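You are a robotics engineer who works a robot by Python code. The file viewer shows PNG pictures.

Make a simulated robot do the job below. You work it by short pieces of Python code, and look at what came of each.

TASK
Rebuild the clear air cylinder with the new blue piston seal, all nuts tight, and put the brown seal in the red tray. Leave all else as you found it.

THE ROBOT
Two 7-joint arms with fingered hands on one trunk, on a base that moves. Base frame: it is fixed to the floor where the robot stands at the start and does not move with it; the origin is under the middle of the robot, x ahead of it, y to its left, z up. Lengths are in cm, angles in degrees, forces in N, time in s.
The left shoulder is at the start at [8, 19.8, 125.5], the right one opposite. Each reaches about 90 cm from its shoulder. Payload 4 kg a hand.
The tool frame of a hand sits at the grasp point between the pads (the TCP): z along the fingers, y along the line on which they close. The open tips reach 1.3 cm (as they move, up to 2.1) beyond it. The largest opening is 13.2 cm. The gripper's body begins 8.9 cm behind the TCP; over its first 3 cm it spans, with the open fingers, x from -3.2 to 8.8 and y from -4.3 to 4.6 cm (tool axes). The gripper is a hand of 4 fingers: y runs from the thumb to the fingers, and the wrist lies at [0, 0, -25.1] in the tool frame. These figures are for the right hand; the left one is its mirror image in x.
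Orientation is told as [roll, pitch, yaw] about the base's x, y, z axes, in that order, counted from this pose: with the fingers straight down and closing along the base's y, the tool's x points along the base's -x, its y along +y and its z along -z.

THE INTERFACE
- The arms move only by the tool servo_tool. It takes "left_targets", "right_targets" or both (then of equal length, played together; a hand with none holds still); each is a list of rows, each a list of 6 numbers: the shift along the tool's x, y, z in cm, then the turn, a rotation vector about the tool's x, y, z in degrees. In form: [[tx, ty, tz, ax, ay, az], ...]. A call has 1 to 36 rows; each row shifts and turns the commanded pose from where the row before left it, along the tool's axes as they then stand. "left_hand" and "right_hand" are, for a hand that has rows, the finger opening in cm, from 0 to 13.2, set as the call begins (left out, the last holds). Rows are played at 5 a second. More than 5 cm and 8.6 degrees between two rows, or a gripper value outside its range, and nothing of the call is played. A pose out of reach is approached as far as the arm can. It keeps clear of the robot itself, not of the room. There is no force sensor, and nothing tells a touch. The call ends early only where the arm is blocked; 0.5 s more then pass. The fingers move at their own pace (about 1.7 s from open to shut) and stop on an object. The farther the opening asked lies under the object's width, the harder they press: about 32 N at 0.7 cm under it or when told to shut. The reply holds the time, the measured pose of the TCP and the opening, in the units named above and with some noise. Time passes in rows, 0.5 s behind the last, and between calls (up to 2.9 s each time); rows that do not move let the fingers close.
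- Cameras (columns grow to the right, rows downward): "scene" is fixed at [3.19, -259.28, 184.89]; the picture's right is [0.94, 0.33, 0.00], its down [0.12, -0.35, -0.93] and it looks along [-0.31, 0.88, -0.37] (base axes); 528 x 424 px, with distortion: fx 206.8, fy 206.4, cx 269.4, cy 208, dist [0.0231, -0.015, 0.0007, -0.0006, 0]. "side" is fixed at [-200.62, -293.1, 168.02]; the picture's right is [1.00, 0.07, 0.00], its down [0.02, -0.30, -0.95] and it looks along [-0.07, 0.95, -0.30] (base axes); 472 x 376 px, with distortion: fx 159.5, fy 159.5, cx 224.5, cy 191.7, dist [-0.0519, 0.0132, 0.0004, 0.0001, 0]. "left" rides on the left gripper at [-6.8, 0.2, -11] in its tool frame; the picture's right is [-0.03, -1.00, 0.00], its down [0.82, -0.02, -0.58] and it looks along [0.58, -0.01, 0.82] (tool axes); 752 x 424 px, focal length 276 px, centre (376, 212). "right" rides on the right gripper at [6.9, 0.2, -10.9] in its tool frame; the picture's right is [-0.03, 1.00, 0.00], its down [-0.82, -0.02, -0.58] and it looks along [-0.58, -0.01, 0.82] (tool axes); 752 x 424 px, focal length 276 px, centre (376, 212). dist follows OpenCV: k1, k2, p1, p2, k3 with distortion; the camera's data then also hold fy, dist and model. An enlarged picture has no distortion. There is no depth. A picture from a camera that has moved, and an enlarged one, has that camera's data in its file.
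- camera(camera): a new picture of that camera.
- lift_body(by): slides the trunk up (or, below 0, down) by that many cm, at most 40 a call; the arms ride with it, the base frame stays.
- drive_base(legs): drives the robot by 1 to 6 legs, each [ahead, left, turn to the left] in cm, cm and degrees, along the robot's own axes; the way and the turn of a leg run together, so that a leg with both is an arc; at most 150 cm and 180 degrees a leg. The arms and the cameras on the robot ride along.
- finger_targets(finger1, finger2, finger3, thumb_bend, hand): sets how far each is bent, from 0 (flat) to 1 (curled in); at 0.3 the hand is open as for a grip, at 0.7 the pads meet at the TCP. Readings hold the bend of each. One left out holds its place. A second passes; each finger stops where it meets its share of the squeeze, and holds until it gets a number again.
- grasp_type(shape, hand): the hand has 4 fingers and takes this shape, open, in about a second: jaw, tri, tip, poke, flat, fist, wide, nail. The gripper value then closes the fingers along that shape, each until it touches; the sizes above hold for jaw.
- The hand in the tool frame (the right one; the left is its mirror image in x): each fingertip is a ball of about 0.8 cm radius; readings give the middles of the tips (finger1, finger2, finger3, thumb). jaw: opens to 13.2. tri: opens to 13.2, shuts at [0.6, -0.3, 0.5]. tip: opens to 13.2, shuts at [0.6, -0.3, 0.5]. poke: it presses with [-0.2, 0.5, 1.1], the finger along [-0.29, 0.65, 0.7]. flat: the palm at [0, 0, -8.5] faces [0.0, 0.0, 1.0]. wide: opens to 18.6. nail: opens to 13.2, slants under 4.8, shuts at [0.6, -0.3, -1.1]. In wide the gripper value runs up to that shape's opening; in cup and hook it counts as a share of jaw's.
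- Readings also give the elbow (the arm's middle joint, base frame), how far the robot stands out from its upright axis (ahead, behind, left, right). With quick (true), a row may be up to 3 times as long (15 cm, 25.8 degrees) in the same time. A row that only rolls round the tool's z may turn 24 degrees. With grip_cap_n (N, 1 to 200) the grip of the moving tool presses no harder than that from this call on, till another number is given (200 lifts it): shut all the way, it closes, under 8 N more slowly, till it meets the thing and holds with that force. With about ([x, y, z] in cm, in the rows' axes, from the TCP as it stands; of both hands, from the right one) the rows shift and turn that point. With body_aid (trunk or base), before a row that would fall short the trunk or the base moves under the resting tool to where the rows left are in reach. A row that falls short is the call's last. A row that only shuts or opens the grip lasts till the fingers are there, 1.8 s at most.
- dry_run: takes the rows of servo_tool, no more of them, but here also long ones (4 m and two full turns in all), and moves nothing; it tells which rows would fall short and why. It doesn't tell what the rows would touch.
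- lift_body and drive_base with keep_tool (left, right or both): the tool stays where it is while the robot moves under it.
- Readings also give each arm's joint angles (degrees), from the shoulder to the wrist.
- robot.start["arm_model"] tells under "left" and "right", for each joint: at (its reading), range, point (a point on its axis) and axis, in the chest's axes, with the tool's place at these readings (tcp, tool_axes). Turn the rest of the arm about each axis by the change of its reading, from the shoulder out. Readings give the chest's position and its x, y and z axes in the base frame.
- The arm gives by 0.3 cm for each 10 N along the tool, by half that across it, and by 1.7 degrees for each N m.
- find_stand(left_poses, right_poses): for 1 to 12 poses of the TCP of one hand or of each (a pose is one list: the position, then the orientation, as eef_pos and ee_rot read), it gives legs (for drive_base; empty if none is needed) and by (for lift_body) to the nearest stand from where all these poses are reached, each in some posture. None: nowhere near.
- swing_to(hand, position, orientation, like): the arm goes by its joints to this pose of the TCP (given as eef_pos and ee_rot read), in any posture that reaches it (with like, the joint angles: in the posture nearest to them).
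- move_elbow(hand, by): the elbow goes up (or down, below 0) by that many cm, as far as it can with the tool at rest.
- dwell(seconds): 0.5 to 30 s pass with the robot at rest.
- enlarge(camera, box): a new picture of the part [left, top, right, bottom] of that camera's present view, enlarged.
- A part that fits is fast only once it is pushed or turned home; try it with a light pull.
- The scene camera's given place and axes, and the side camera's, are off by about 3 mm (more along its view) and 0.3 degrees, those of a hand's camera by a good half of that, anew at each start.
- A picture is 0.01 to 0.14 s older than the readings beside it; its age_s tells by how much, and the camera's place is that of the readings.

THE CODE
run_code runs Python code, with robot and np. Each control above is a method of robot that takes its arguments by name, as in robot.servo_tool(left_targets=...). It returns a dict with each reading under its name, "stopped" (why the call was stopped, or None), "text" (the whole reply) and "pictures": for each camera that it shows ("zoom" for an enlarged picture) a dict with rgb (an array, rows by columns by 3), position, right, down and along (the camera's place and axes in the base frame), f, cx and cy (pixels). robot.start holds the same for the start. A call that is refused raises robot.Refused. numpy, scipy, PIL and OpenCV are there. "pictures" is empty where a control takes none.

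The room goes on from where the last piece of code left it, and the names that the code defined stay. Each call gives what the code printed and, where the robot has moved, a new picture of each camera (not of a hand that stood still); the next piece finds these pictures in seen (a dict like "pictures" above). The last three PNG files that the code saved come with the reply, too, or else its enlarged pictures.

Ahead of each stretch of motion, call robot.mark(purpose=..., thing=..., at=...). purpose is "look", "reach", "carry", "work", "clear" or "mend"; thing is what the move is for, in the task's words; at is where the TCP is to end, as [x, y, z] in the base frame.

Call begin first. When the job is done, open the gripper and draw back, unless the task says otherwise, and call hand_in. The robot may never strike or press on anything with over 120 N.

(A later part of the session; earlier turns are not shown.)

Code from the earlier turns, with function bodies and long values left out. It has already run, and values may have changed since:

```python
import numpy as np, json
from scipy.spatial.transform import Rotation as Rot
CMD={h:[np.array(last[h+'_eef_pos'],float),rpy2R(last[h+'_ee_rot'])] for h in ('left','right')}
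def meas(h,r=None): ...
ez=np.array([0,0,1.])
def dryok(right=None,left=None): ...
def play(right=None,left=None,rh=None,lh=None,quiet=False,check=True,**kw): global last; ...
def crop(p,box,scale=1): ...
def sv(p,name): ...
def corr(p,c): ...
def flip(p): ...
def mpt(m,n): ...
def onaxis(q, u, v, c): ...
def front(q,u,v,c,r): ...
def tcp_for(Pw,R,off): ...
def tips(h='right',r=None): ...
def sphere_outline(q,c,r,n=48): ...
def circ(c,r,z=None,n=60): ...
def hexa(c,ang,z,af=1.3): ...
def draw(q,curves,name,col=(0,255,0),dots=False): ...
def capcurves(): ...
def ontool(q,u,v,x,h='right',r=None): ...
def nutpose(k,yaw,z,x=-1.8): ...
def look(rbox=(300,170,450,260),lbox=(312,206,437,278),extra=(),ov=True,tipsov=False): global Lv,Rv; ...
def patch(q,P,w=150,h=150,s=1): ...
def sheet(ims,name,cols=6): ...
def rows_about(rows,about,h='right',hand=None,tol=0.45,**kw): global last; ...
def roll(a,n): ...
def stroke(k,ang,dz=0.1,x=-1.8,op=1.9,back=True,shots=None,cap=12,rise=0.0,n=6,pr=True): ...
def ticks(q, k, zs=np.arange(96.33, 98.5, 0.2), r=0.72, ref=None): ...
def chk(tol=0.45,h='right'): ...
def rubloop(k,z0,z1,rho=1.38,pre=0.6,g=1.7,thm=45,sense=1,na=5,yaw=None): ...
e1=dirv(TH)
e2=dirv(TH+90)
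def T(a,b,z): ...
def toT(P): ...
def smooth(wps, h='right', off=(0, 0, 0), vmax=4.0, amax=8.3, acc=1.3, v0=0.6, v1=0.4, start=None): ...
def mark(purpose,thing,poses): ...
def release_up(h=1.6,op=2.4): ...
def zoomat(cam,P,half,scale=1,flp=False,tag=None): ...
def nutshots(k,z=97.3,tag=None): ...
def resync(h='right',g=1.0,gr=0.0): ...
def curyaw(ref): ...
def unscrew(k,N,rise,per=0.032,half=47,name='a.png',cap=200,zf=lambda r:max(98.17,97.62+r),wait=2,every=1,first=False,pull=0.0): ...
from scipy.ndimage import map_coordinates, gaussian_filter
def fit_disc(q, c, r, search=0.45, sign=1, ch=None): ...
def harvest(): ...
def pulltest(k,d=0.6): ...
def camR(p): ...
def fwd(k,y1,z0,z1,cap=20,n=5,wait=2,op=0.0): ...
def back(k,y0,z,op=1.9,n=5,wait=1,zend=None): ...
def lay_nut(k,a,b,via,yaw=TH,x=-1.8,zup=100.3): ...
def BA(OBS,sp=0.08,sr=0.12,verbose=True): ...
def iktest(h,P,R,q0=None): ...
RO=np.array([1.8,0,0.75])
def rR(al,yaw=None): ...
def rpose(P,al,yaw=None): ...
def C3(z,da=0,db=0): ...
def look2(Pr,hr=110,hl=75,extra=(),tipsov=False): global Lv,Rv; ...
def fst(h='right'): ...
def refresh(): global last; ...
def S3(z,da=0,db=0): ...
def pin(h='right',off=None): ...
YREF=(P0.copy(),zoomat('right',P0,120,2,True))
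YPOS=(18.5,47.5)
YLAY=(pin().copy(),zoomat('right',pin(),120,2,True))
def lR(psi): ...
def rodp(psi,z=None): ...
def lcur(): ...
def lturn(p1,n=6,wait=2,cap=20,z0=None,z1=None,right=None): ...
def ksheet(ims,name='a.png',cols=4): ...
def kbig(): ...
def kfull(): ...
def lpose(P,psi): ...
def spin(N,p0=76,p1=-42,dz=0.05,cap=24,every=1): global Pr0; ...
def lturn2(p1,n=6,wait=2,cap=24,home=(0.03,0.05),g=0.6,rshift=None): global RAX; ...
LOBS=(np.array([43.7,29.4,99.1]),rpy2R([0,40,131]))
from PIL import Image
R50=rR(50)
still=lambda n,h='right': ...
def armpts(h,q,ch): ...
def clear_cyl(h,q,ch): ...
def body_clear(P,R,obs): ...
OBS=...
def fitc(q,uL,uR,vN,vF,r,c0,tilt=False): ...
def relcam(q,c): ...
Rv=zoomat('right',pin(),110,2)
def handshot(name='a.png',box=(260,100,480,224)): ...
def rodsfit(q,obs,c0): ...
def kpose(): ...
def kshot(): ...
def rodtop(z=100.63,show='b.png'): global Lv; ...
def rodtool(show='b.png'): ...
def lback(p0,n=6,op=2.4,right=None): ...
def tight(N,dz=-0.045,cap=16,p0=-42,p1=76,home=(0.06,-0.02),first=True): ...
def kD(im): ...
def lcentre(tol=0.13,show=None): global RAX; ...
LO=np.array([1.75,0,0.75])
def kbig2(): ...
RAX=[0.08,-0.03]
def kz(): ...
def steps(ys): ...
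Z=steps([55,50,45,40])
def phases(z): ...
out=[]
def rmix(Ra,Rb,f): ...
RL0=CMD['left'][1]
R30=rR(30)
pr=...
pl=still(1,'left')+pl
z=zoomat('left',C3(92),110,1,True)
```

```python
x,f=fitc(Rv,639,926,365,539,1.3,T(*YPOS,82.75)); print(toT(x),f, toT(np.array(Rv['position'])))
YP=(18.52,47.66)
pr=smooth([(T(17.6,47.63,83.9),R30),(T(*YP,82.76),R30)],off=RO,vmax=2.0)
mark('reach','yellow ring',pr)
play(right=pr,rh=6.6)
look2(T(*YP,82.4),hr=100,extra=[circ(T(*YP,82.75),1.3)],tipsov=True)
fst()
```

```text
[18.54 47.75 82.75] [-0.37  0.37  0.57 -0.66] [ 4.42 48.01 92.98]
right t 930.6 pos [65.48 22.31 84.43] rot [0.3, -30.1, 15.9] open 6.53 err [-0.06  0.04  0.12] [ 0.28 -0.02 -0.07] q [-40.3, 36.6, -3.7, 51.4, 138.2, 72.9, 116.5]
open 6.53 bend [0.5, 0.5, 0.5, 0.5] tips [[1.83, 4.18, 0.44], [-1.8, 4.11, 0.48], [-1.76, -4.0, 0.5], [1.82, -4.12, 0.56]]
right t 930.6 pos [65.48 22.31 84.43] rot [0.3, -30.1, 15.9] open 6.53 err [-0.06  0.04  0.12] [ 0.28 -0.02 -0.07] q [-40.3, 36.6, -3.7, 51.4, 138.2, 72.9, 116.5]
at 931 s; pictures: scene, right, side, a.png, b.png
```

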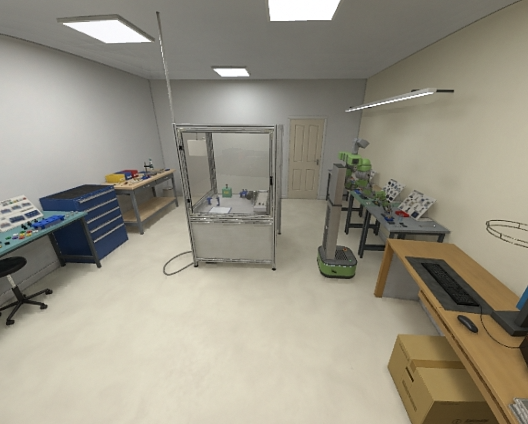

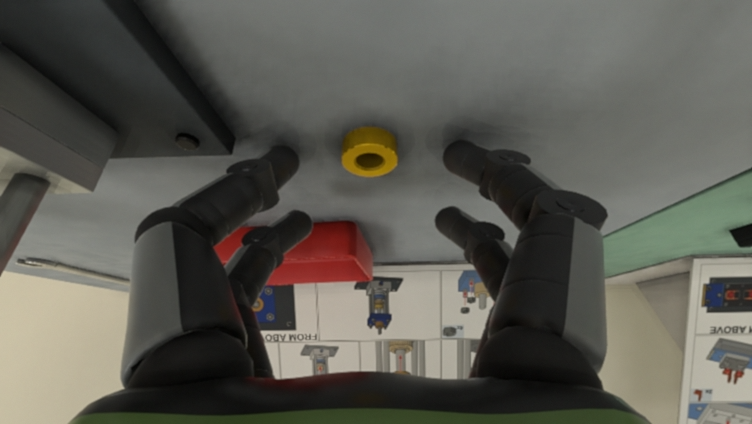

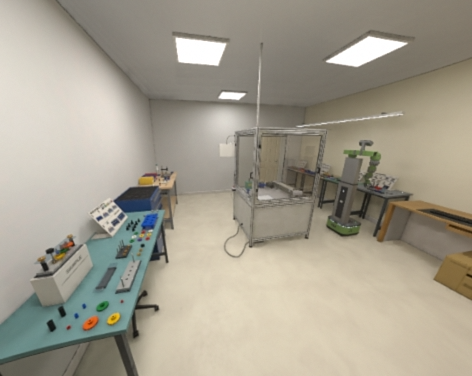

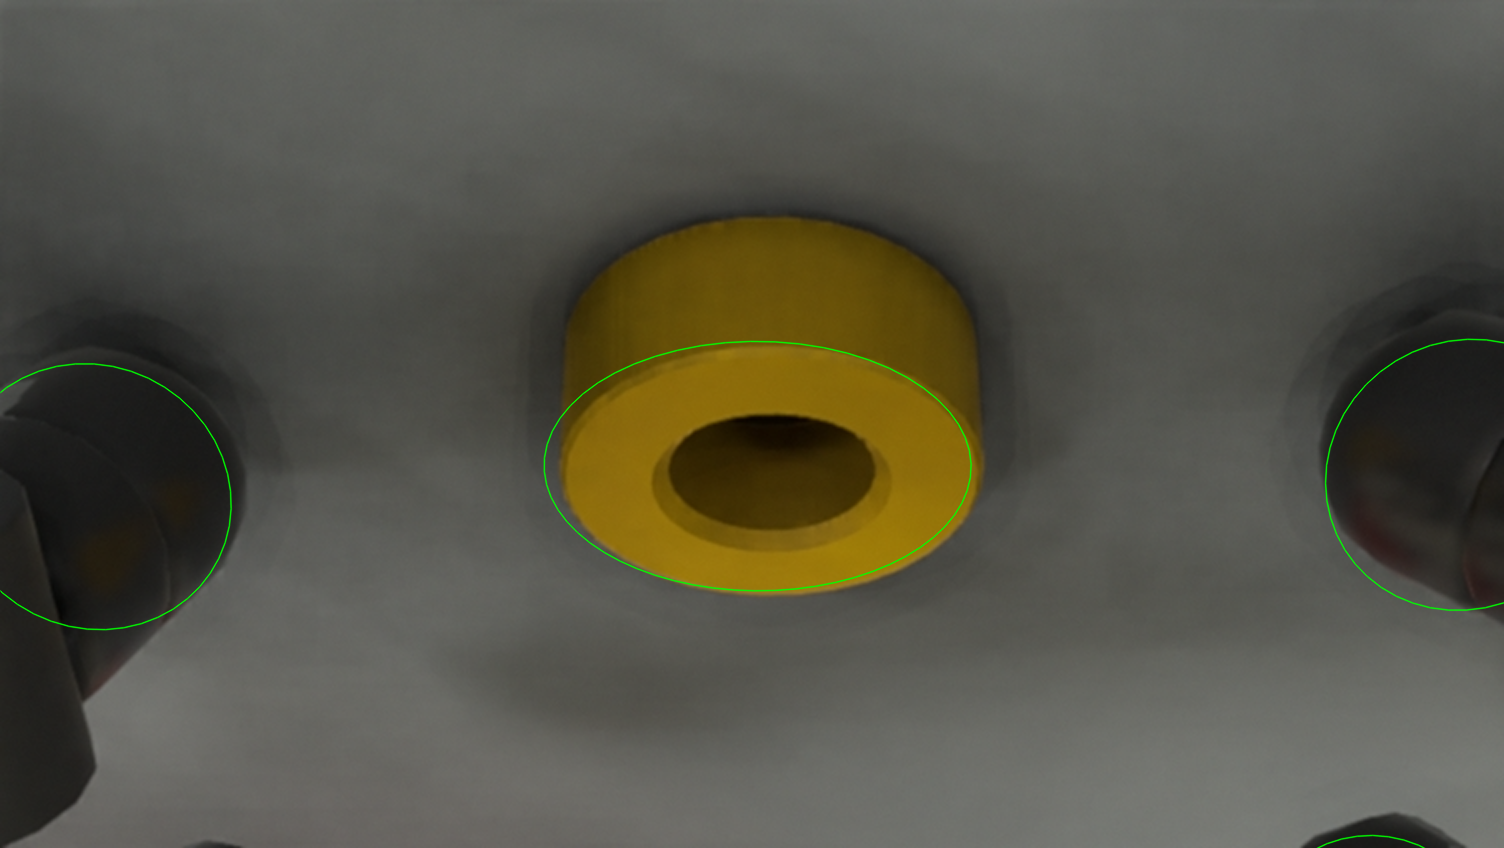

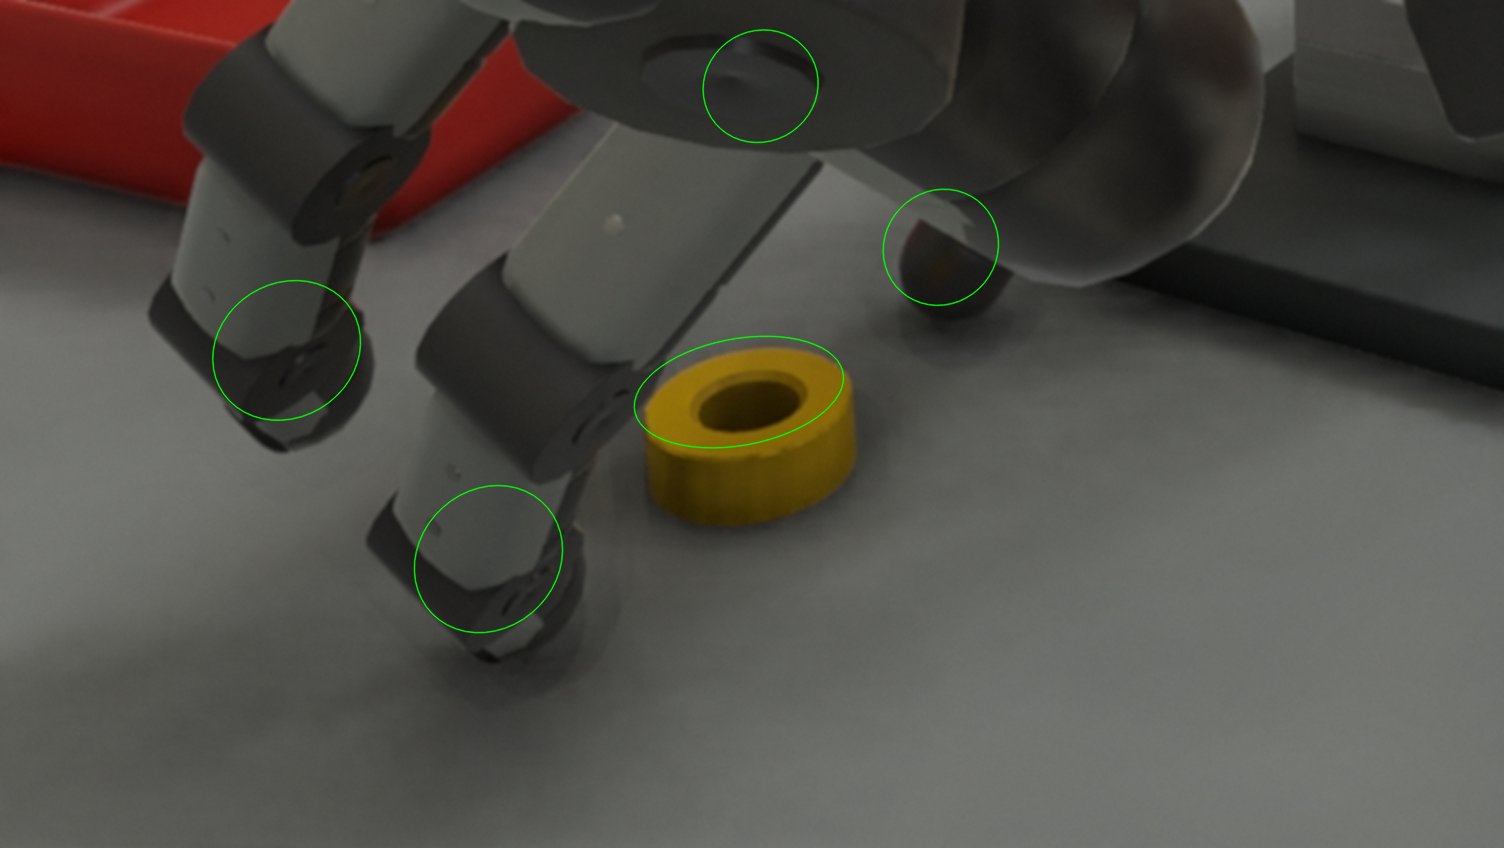

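```python
print(YLAY[0],YREF[0],YLAY[1]['rgb'].shape,YLAY[1]['f'],YLAY[1]['cx'],YLAY[1]['cy'],YREF[1]['f'],YREF[1]['cx'],YREF[1]['cy'])
z=handshot('a.png'); print(z['f'],z['cx'],z['cy'])
Image.fromarray(YLAY[1]['rgb']).save('b.png'); Image.fromarray(YREF[1]['rgb']).save('c.png')
```

```text
[64.42 21.78 82.68] [62.62  7.92 91.05] (848, 1504, 3) 1729.8 706.7 74.70000000000005 1729.8 706.7 93.5
1887.0 793.5 766.3
at 931 s; pictures: a.png, b.png, c.png
```

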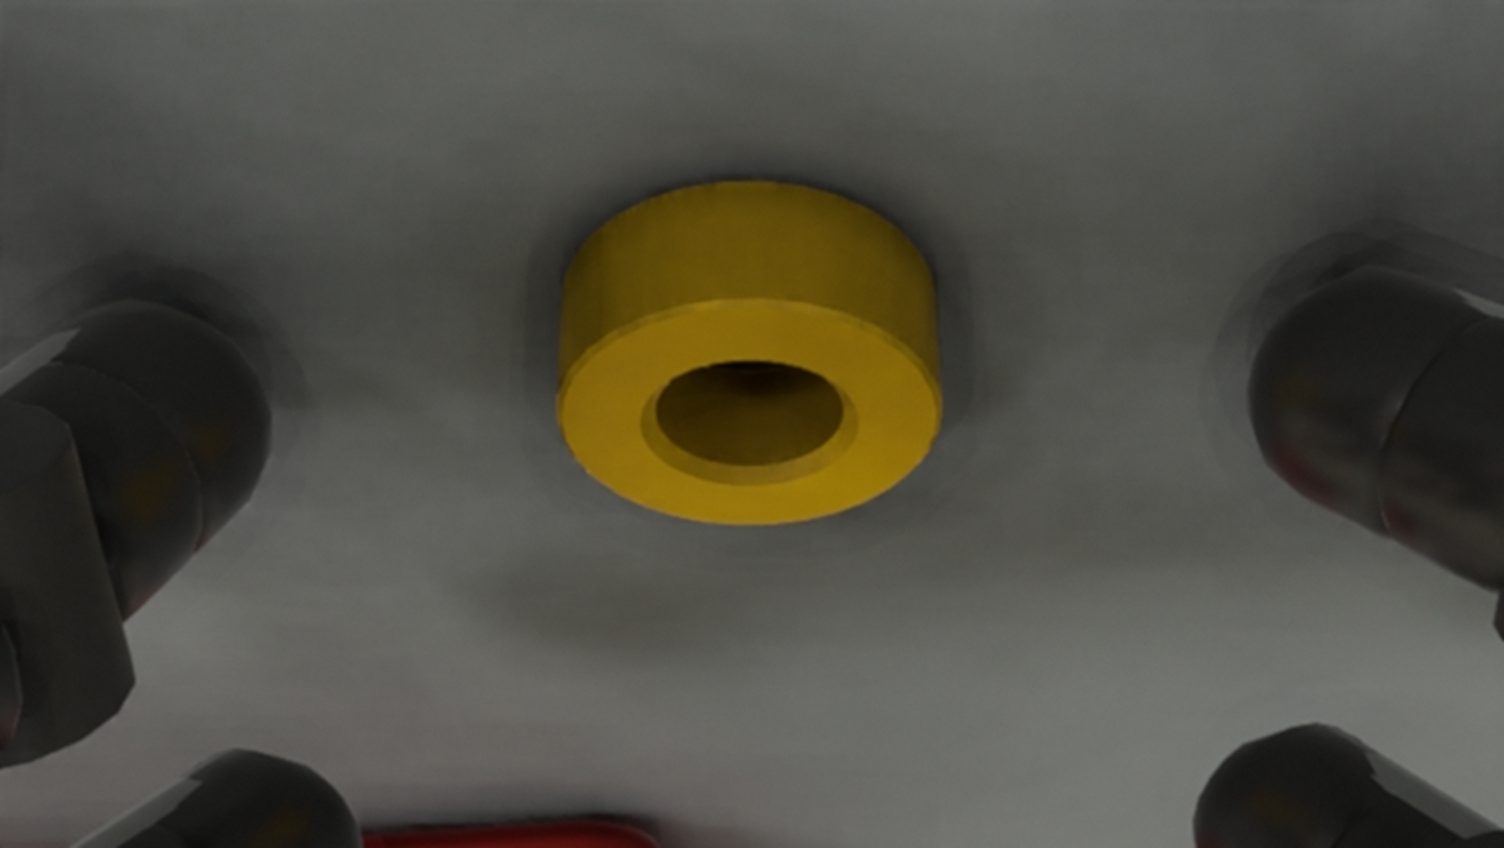

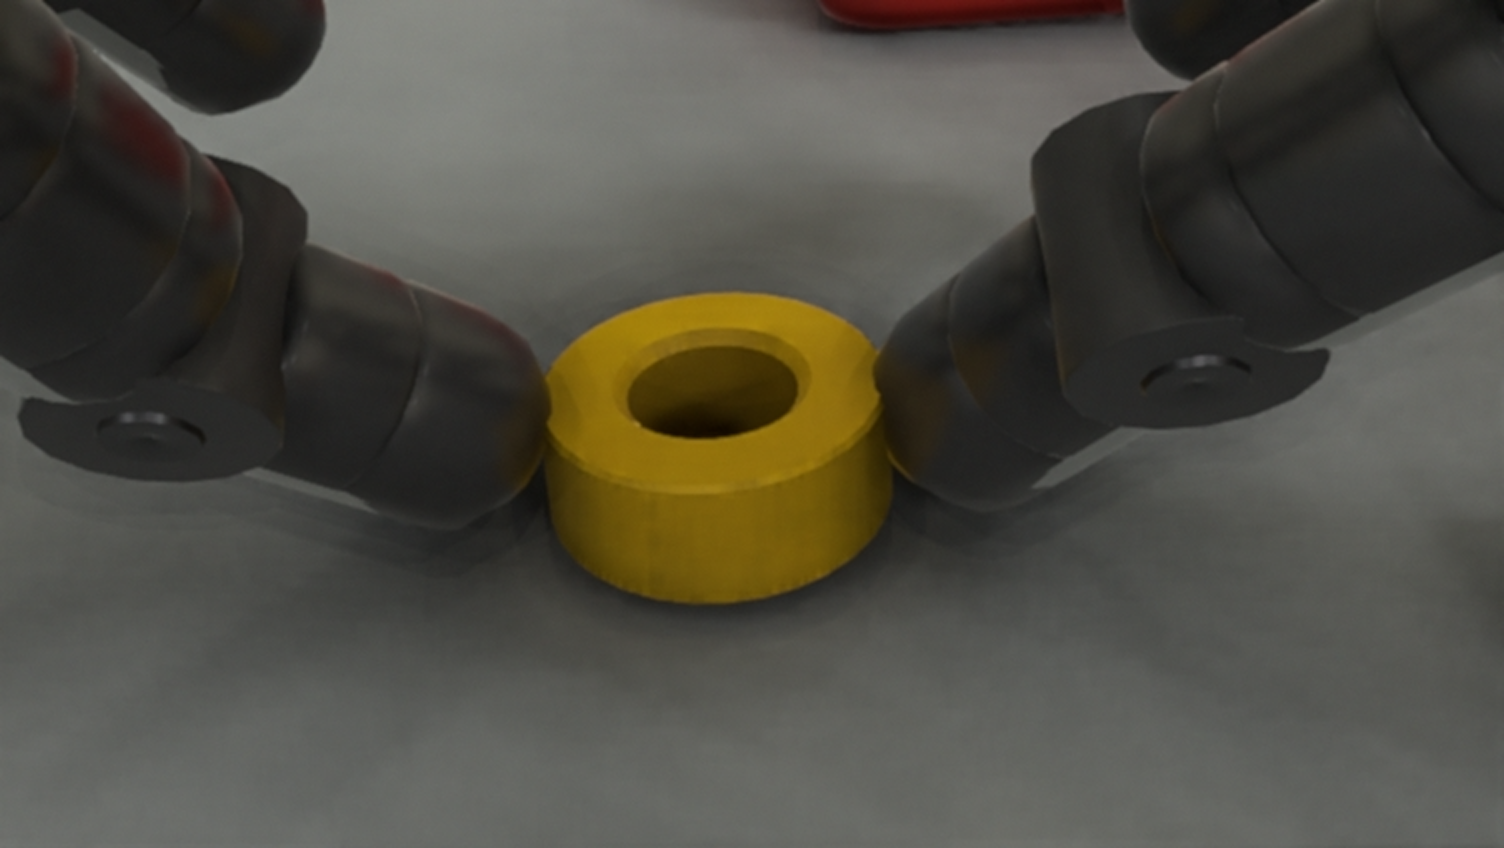

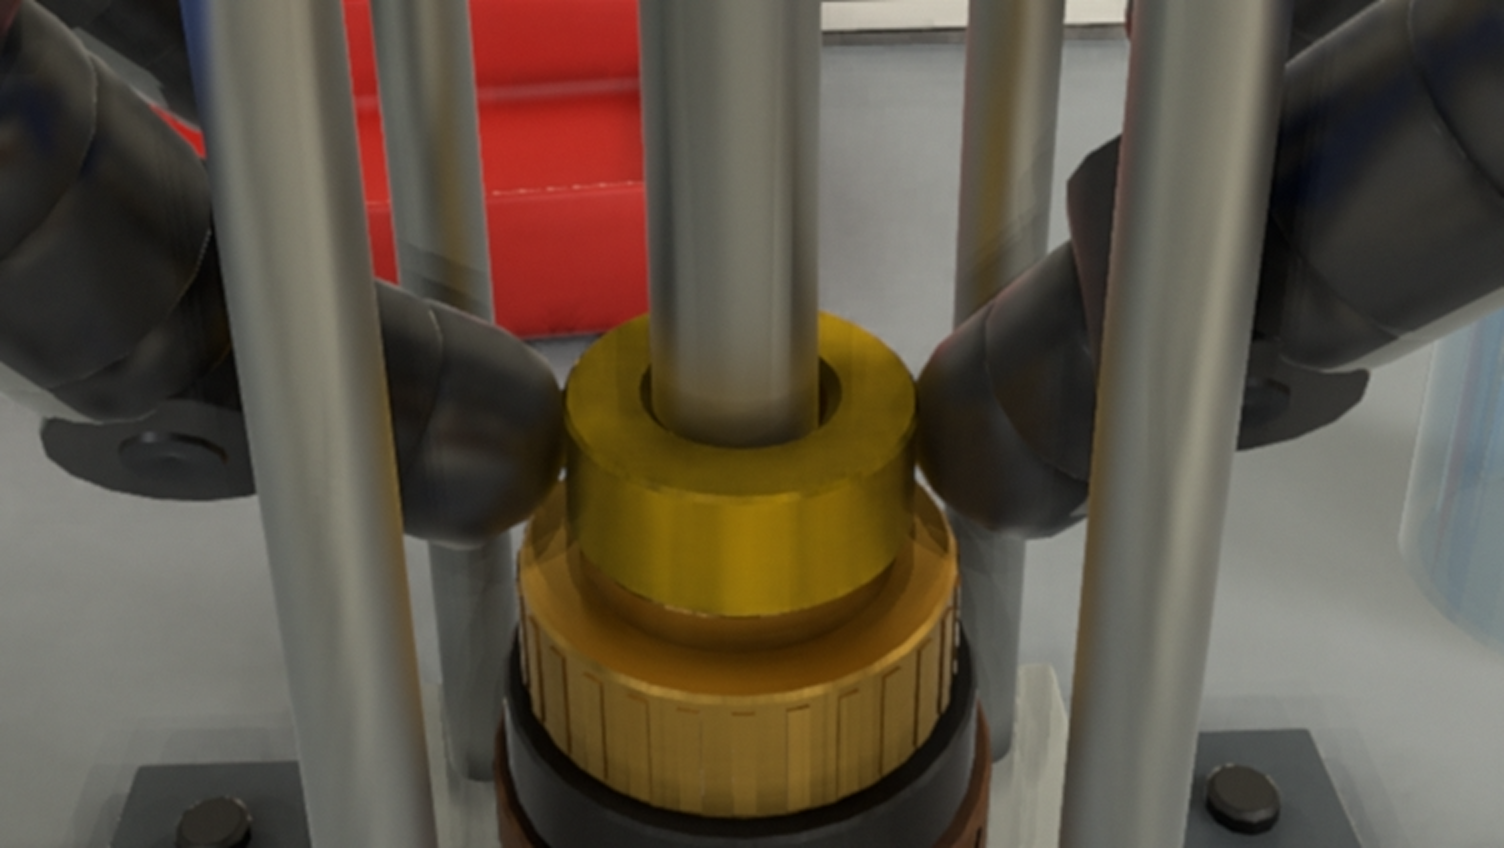

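```python
P,R=meas('right')
x,f=fitc(z,557,942,298,524,1.29,T(*YP,82.75)); d=x-(P+R@RO); print('now',d@e1,d@e2,d[2],f,relcam(z,x))
q=YREF[1]; x,f=fitc(q,566,916,300,497,1.29,C3(91.2)); print('ref',relcam(q,x),f,toT(x))
q=YLAY[1]; x,f=fitc(q,544,888,292,487,1.29,T(*YP,82.75)); print('lay',relcam(q,x),f,toT(x))
```

```text
now 0.03593567423731016 0.02663311263132805 -0.09314945385629869 [-0.39  0.39  0.61 -0.73] [10.58 -0.43 -7.35]
ref [10.78 -0.35 -7.37] [ 0.91 -0.9  -1.73  1.44] [13.1  34.75 91.16]
lay [10.95 -0.17 -7.54] [ 0.86 -0.86 -1.63  1.36] [18.94 47.75 82.67]
at 931 s; pictures: none, as the robot has not moved
```

```python
last=robot.finger_targets(finger1=0.632,thumb_bend=0.632,hand='right'); fst()
last=robot.dwell(seconds=0.6); fst()
z=handshot('a.png')
Lv=zoomat('left',T(*YP,82.4),75,2,True); draw(Lv,[],'b.png')
```

```text
open 4.0 bend [0.53, 0.5, 0.5, 0.63] tips [[1.76, 3.51, 0.63], [-1.8, 4.11, 0.48], [-1.76, -4.0, 0.5], [1.86, -2.01, 0.56]]
right t 931.5 pos [65.52 22.44 84.44] rot [0.5, -30.3, 15.8] open 4.0 err [-0.02  0.17  0.13] [ 0.5  -0.17 -0.07] q [-40.2, 36.6, -3.7, 51.6, 138.4, 72.9, 116.5]
open 4.0 bend [0.53, 0.5, 0.5, 0.63] tips [[1.76, 3.51, 0.63], [-1.8, 4.11, 0.48], [-1.76, -4.0, 0.5], [1.86, -2.01, 0.56]]
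right t 932.1 pos [65.52 22.44 84.44] rot [0.6, -30.3, 15.8] open 4.0 err [-0.02  0.17  0.13] [ 0.58 -0.15 -0.02] q [-40.2, 36.5, -3.7, 51.6, 138.4, 72.9, 116.4]
at 932 s; pictures: scene, right, side, a.png, b.png
```

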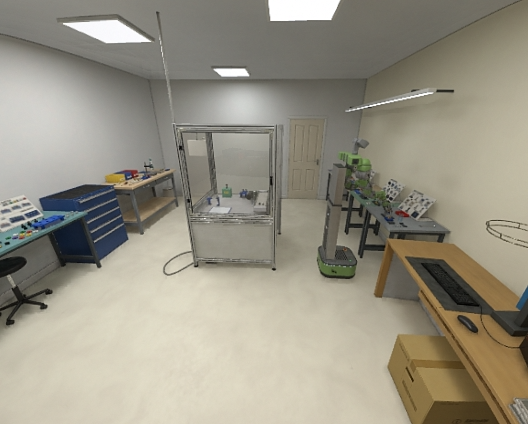

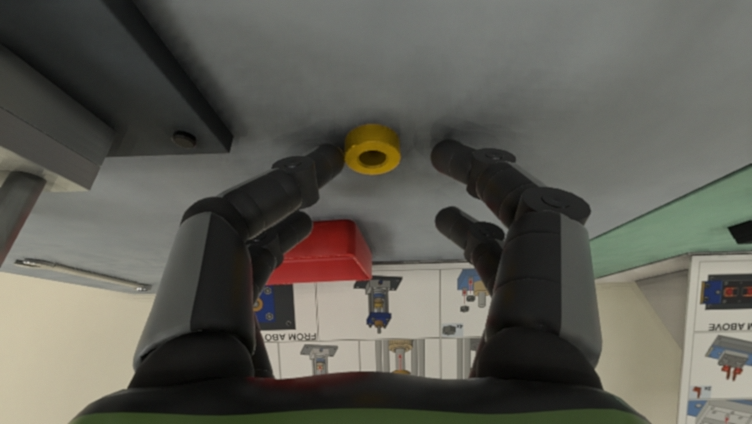

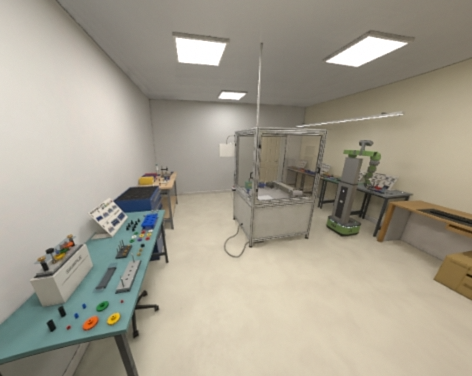

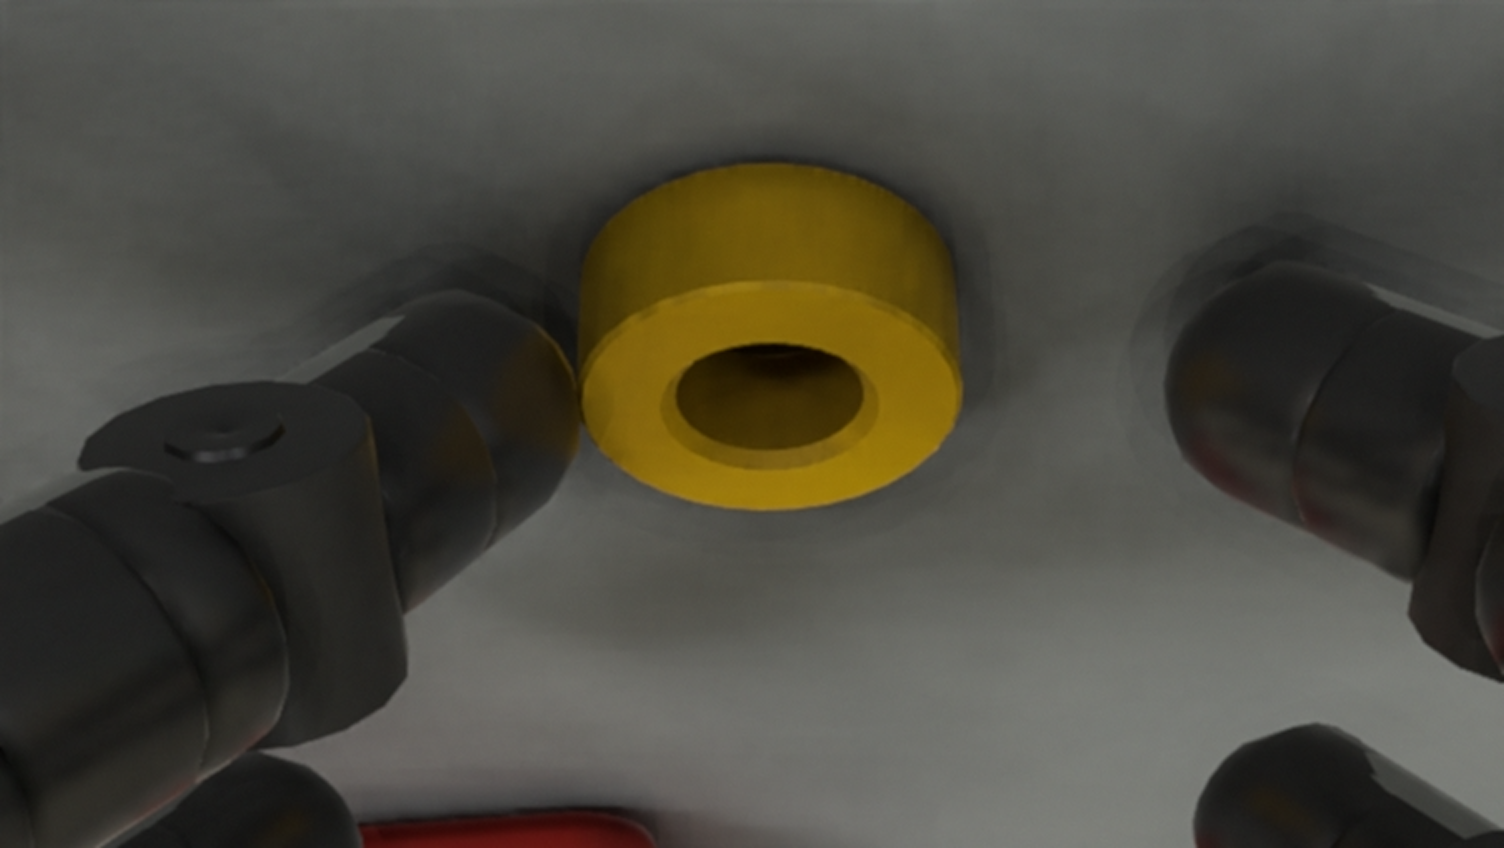

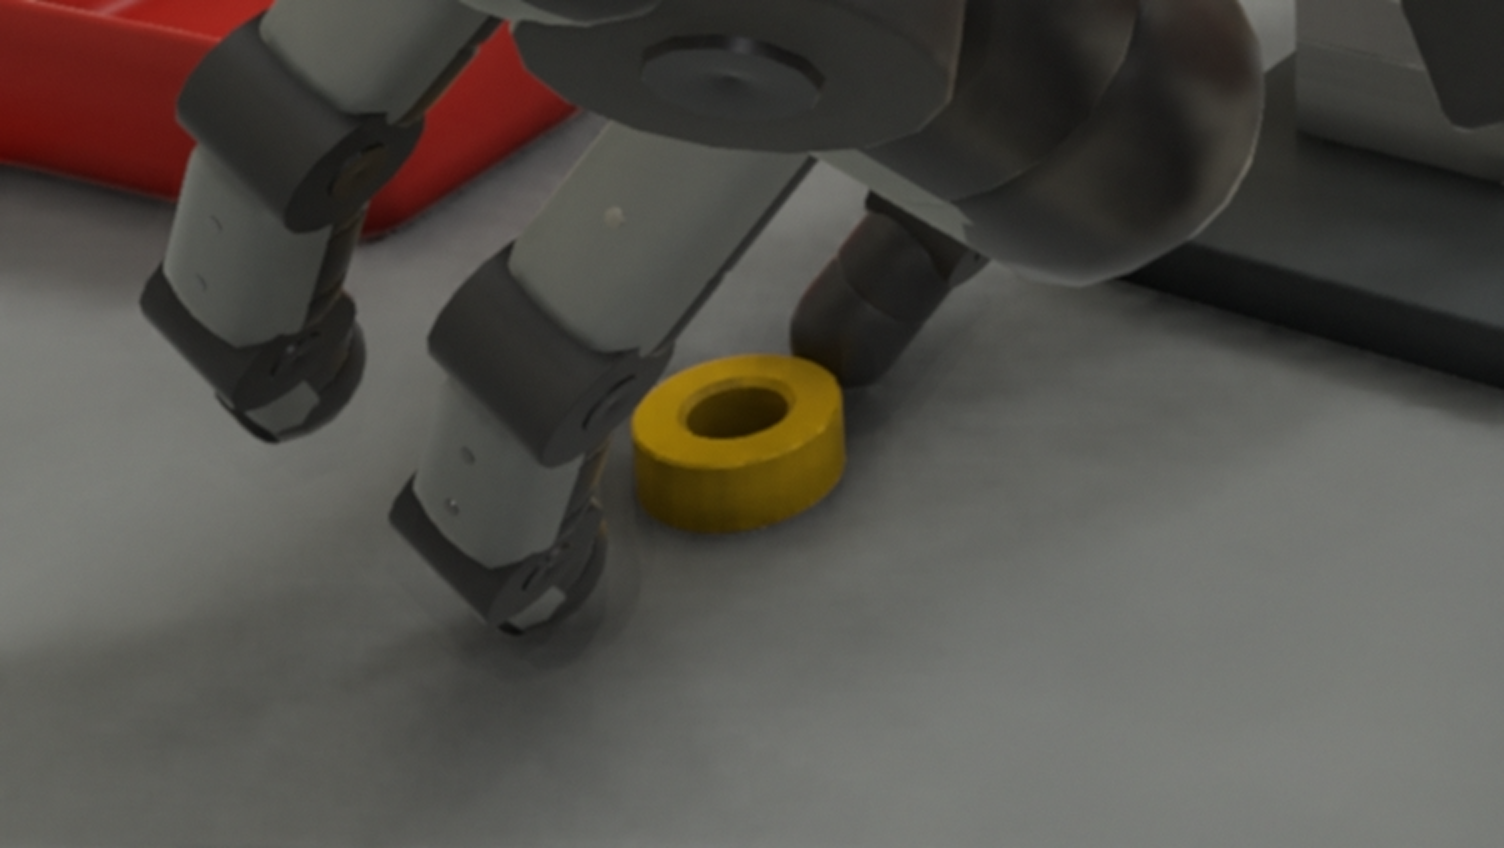

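```python
RY=Rot.from_rotvec(np.radians(0.8)*e1).as_matrix()@R30
pr=[(tcp_for(T(18.5,47.80,82.92),RY,RO),RY)]
mark('mend','yellow ring',pr)
play(right=pr+pr,check=False,quiet=True); fst()
z=handshot('a.png')
Lv=zoomat('left',T(*YP,82.4),75,2,True); draw(Lv,[],'b.png')
```

```text
open 3.54 bend [0.56, 0.5, 0.5, 0.62] tips [[1.83, 3.07, 0.67], [-1.8, 4.11, 0.48], [-1.76, -4.0, 0.5], [1.9, -1.97, 0.49]]
right t 933.0 pos [65.45 22.51 84.42] rot [1.1, -29.8, 15.5] open 3.54 err [-0.03  0.13 -0.05] [ 0.1   0.23 -0.07] q [-40.0, 36.3, -3.4, 52.1, 139.2, 73.3, 115.9]
at 933 s; pictures: scene, right, side, a.png, b.png
```

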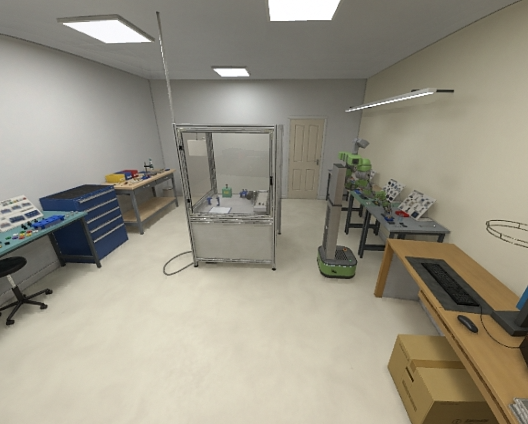

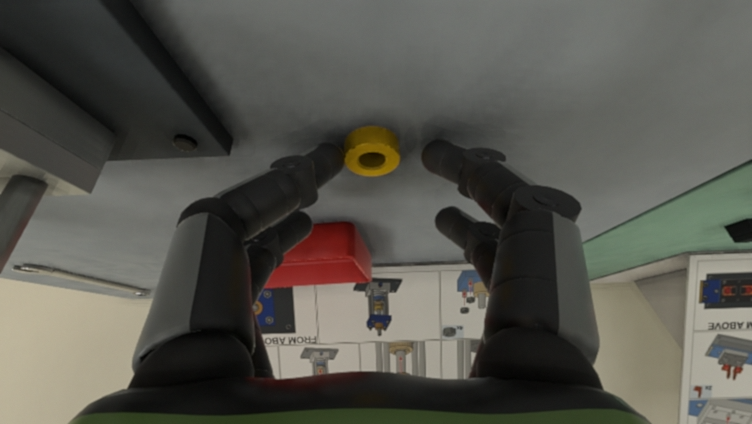

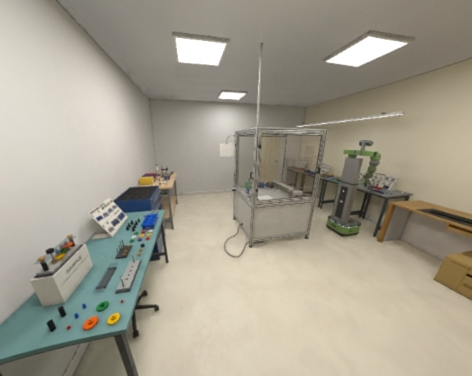

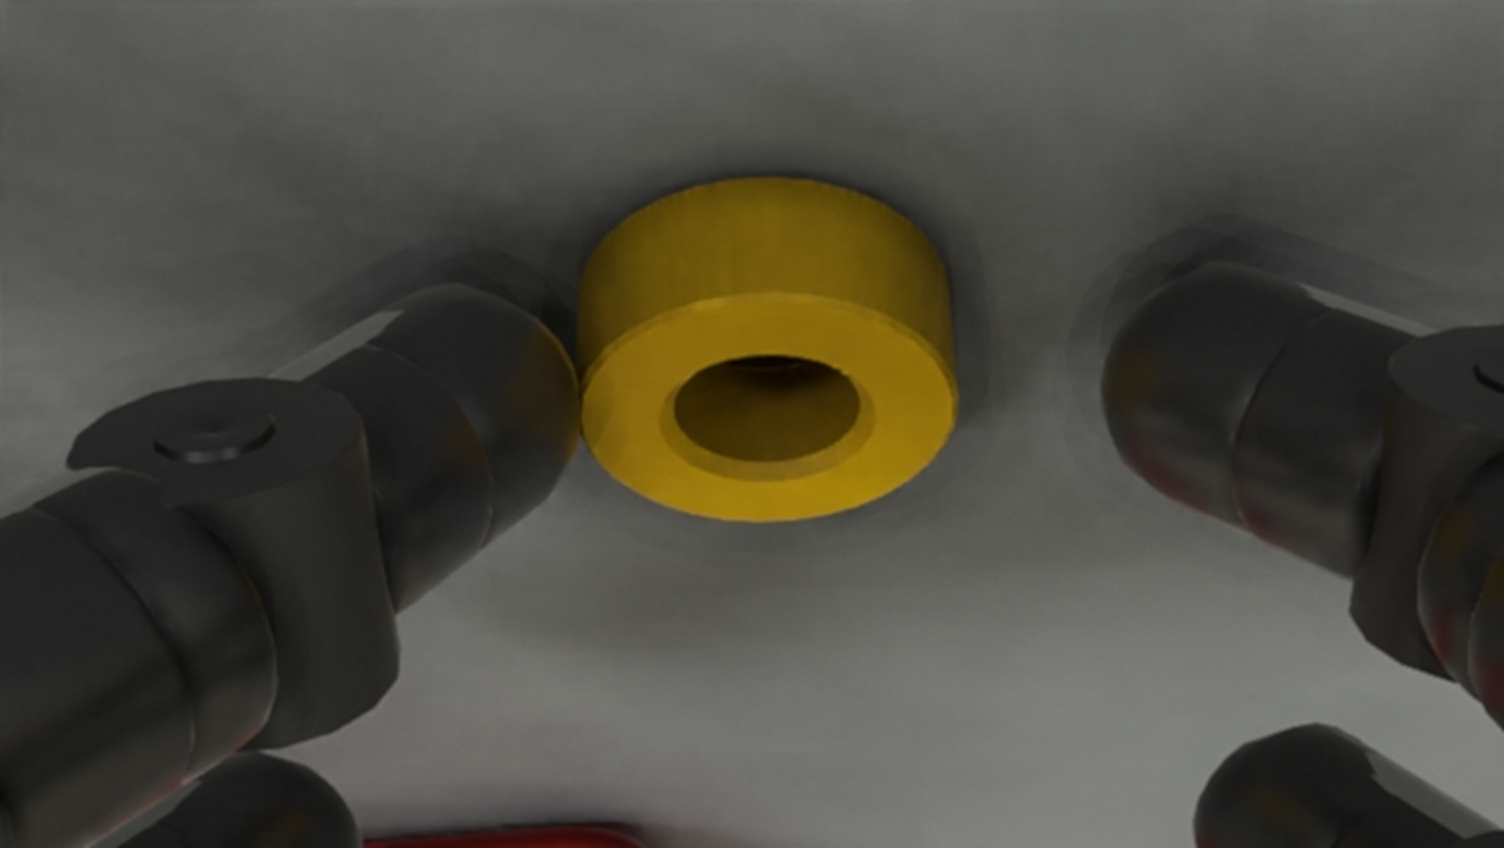

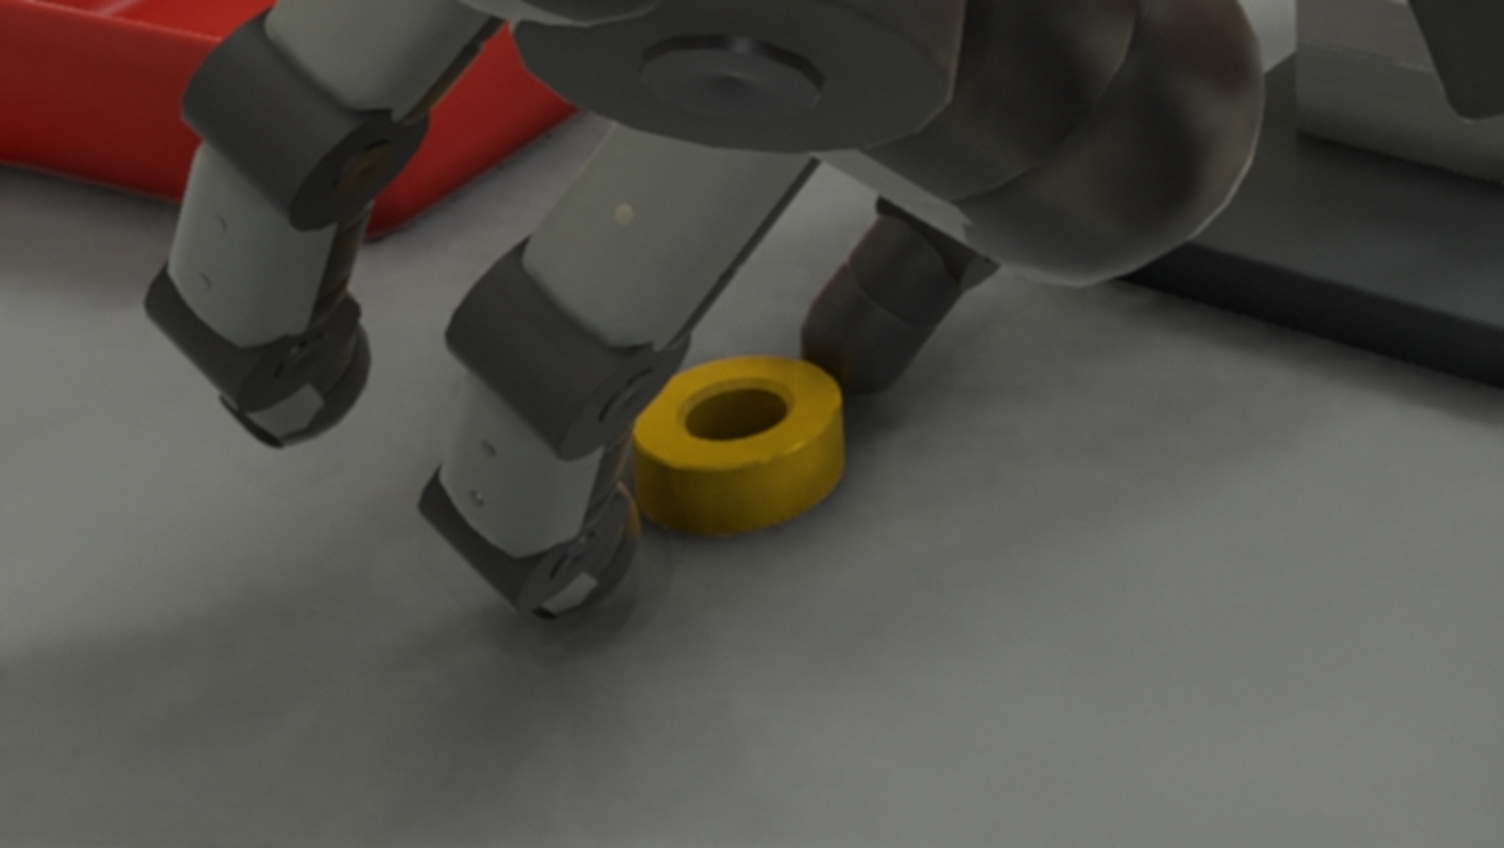

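```python
robot.mark(purpose='reach',thing='yellow ring',at=[round(float(v),2) for v in CMD['right'][0]])
last=robot.finger_targets(finger1=0.632,thumb_bend=0.632,hand='right'); fst()
z=handshot('a.png')
Lv=zoomat('left',T(*YP,82.4),75,2,True); draw(Lv,[],'b.png')
```

```text
open 2.29 bend [0.65, 0.5, 0.5, 0.63] tips [[1.8, 1.74, 0.47], [-1.8, 4.11, 0.48], [-1.76, -4.0, 0.5], [1.91, -2.13, 0.53]]
right t 934.4 pos [65.47 22.47 84.4 ] rot [1.0, -29.7, 15.6] open 2.29 err [-0.01  0.09 -0.07] [-0.02  0.3  -0.02] q [-40.1, 36.4, -3.4, 52.0, 139.0, 73.4, 115.8]
at 935 s; pictures: scene, right, side, a.png, b.png
```

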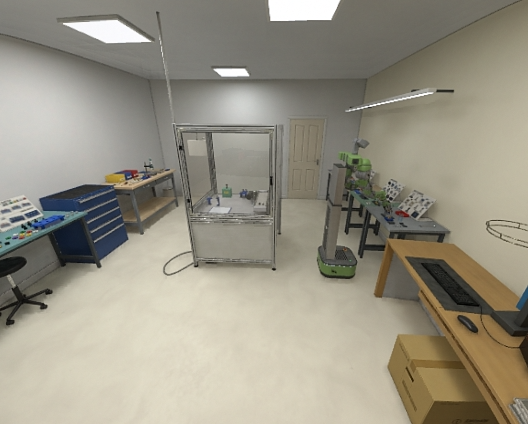

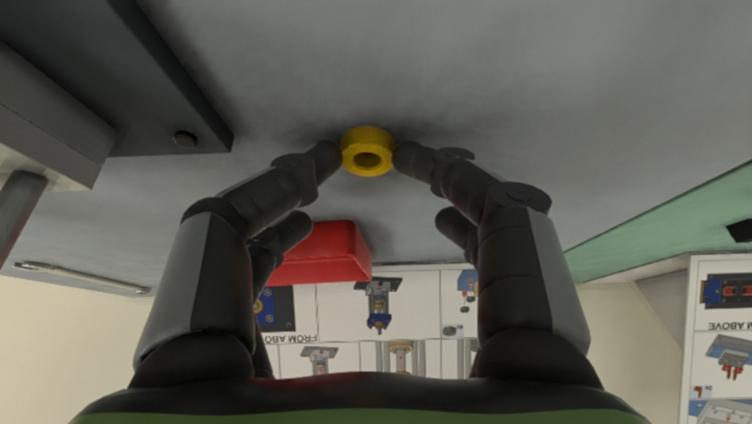

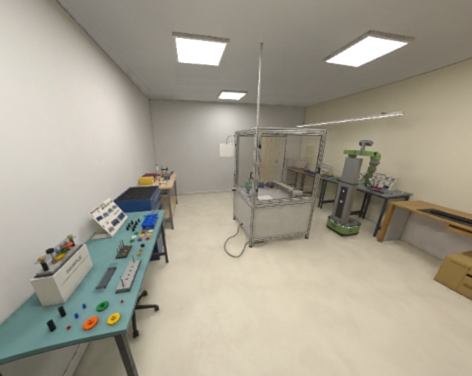

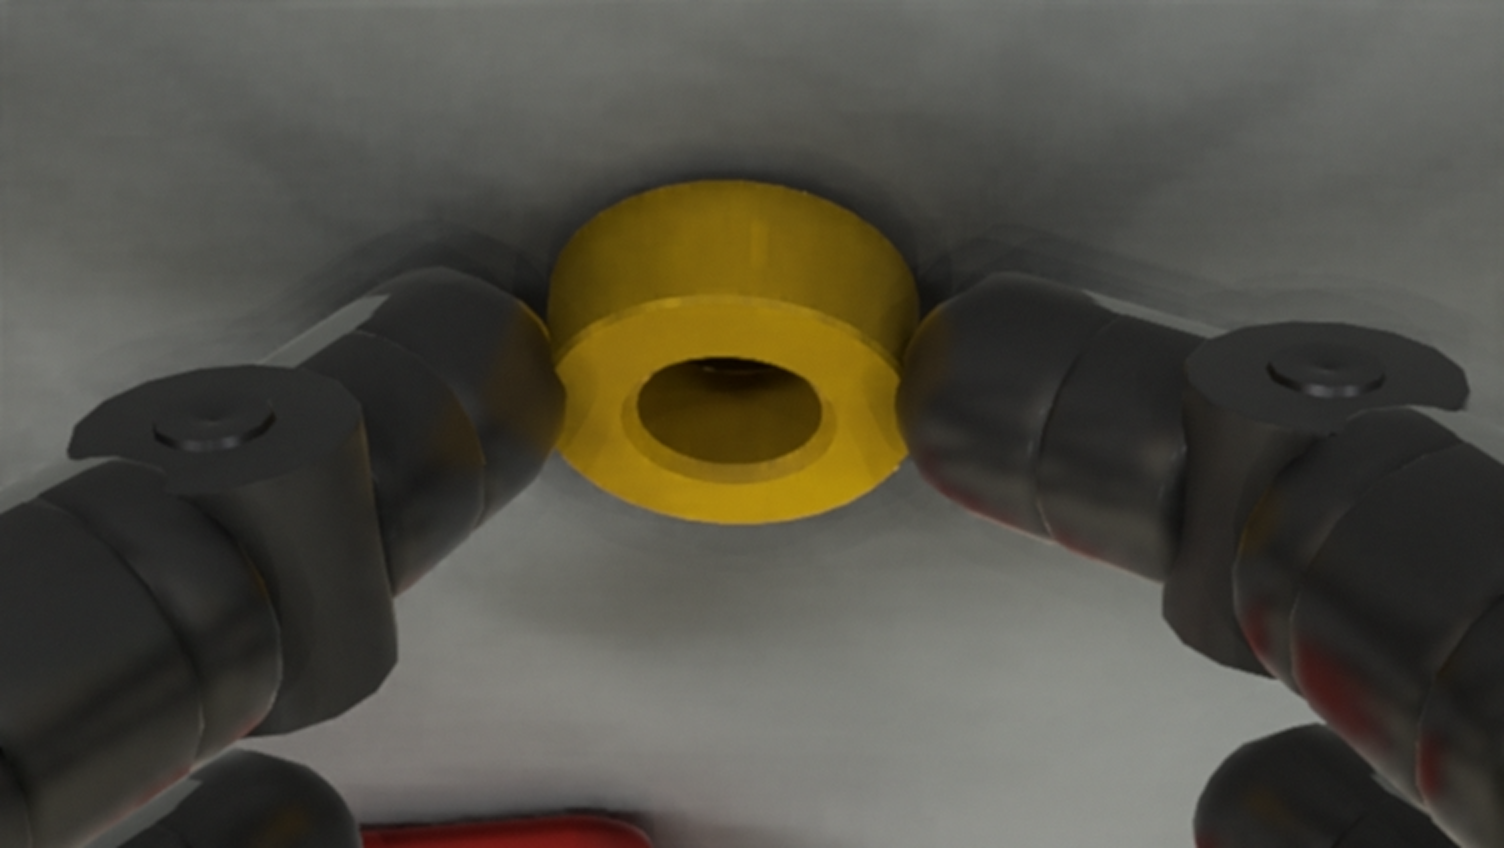

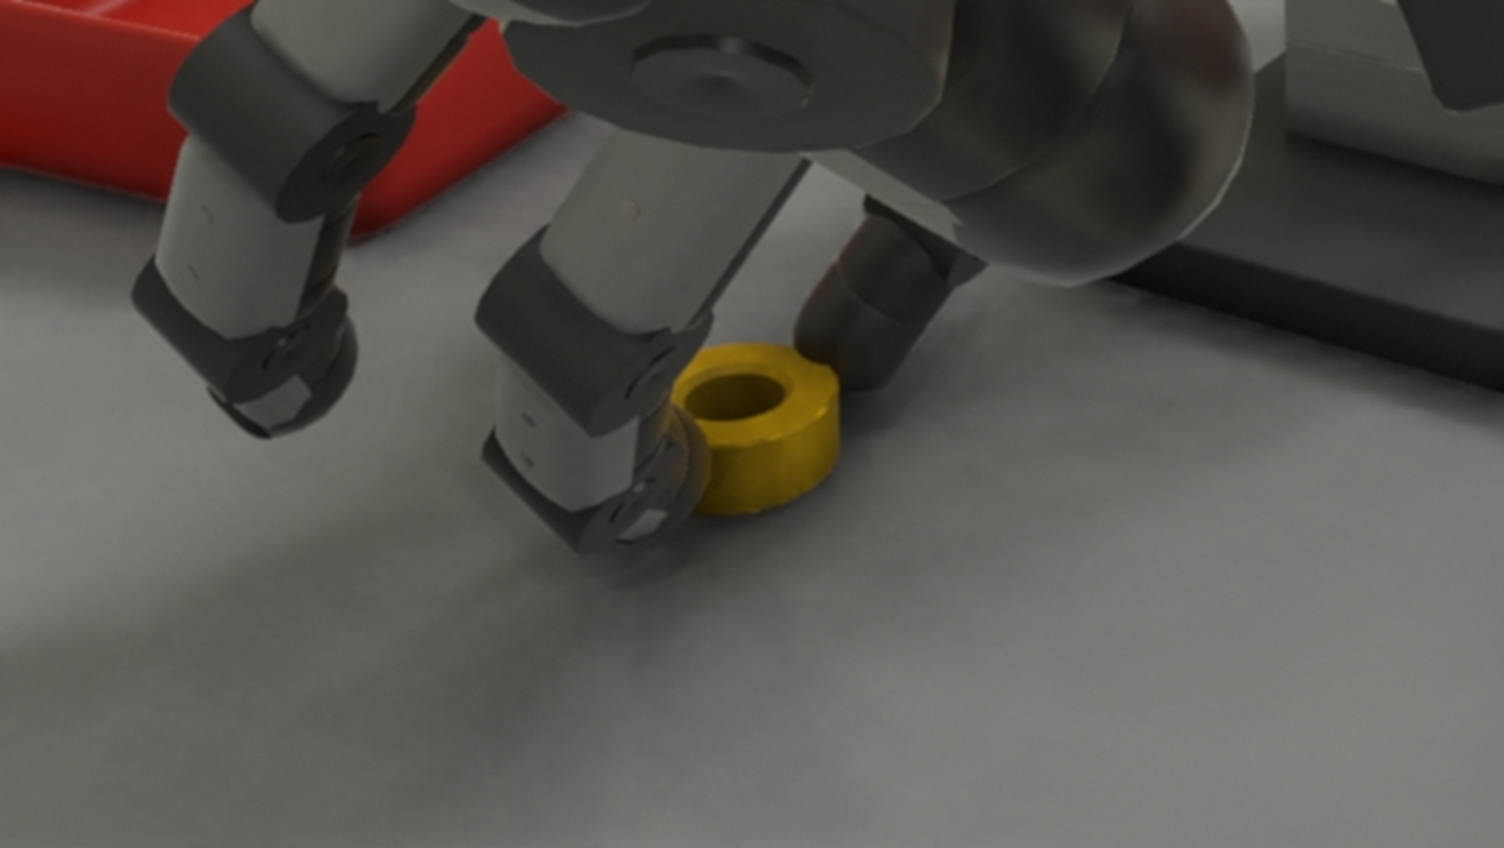

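```python
pr=still(1)+smooth([(pin()+ez*2.5,RY)],off=RO,vmax=1.5)
mark('carry','yellow ring',[rpose(C3(102),30)])
play(right=pr,check=False,quiet=True); fst()
z=handshot('a.png')
Lv=zoomat('left',pin(),75,2,True); draw(Lv,[],'b.png')
```

```text
open 2.24 bend [0.64, 0.5, 0.5, 0.62] tips [[1.75, 1.79, 0.55], [-1.8, 4.11, 0.48], [-1.76, -4.0, 0.5], [2.05, -1.92, 0.47]]
right t 936.6 pos [65.47 22.26 86.88] rot [0.9, -30.0, 15.7] open 2.24 err [-0.01 -0.12 -0.09] [-0.02 -0.01  0.03] q [-40.0, 33.4, -0.5, 57.3, 137.6, 79.4, 111.8]
at 937 s; pictures: scene, right, side, a.png, b.png
```

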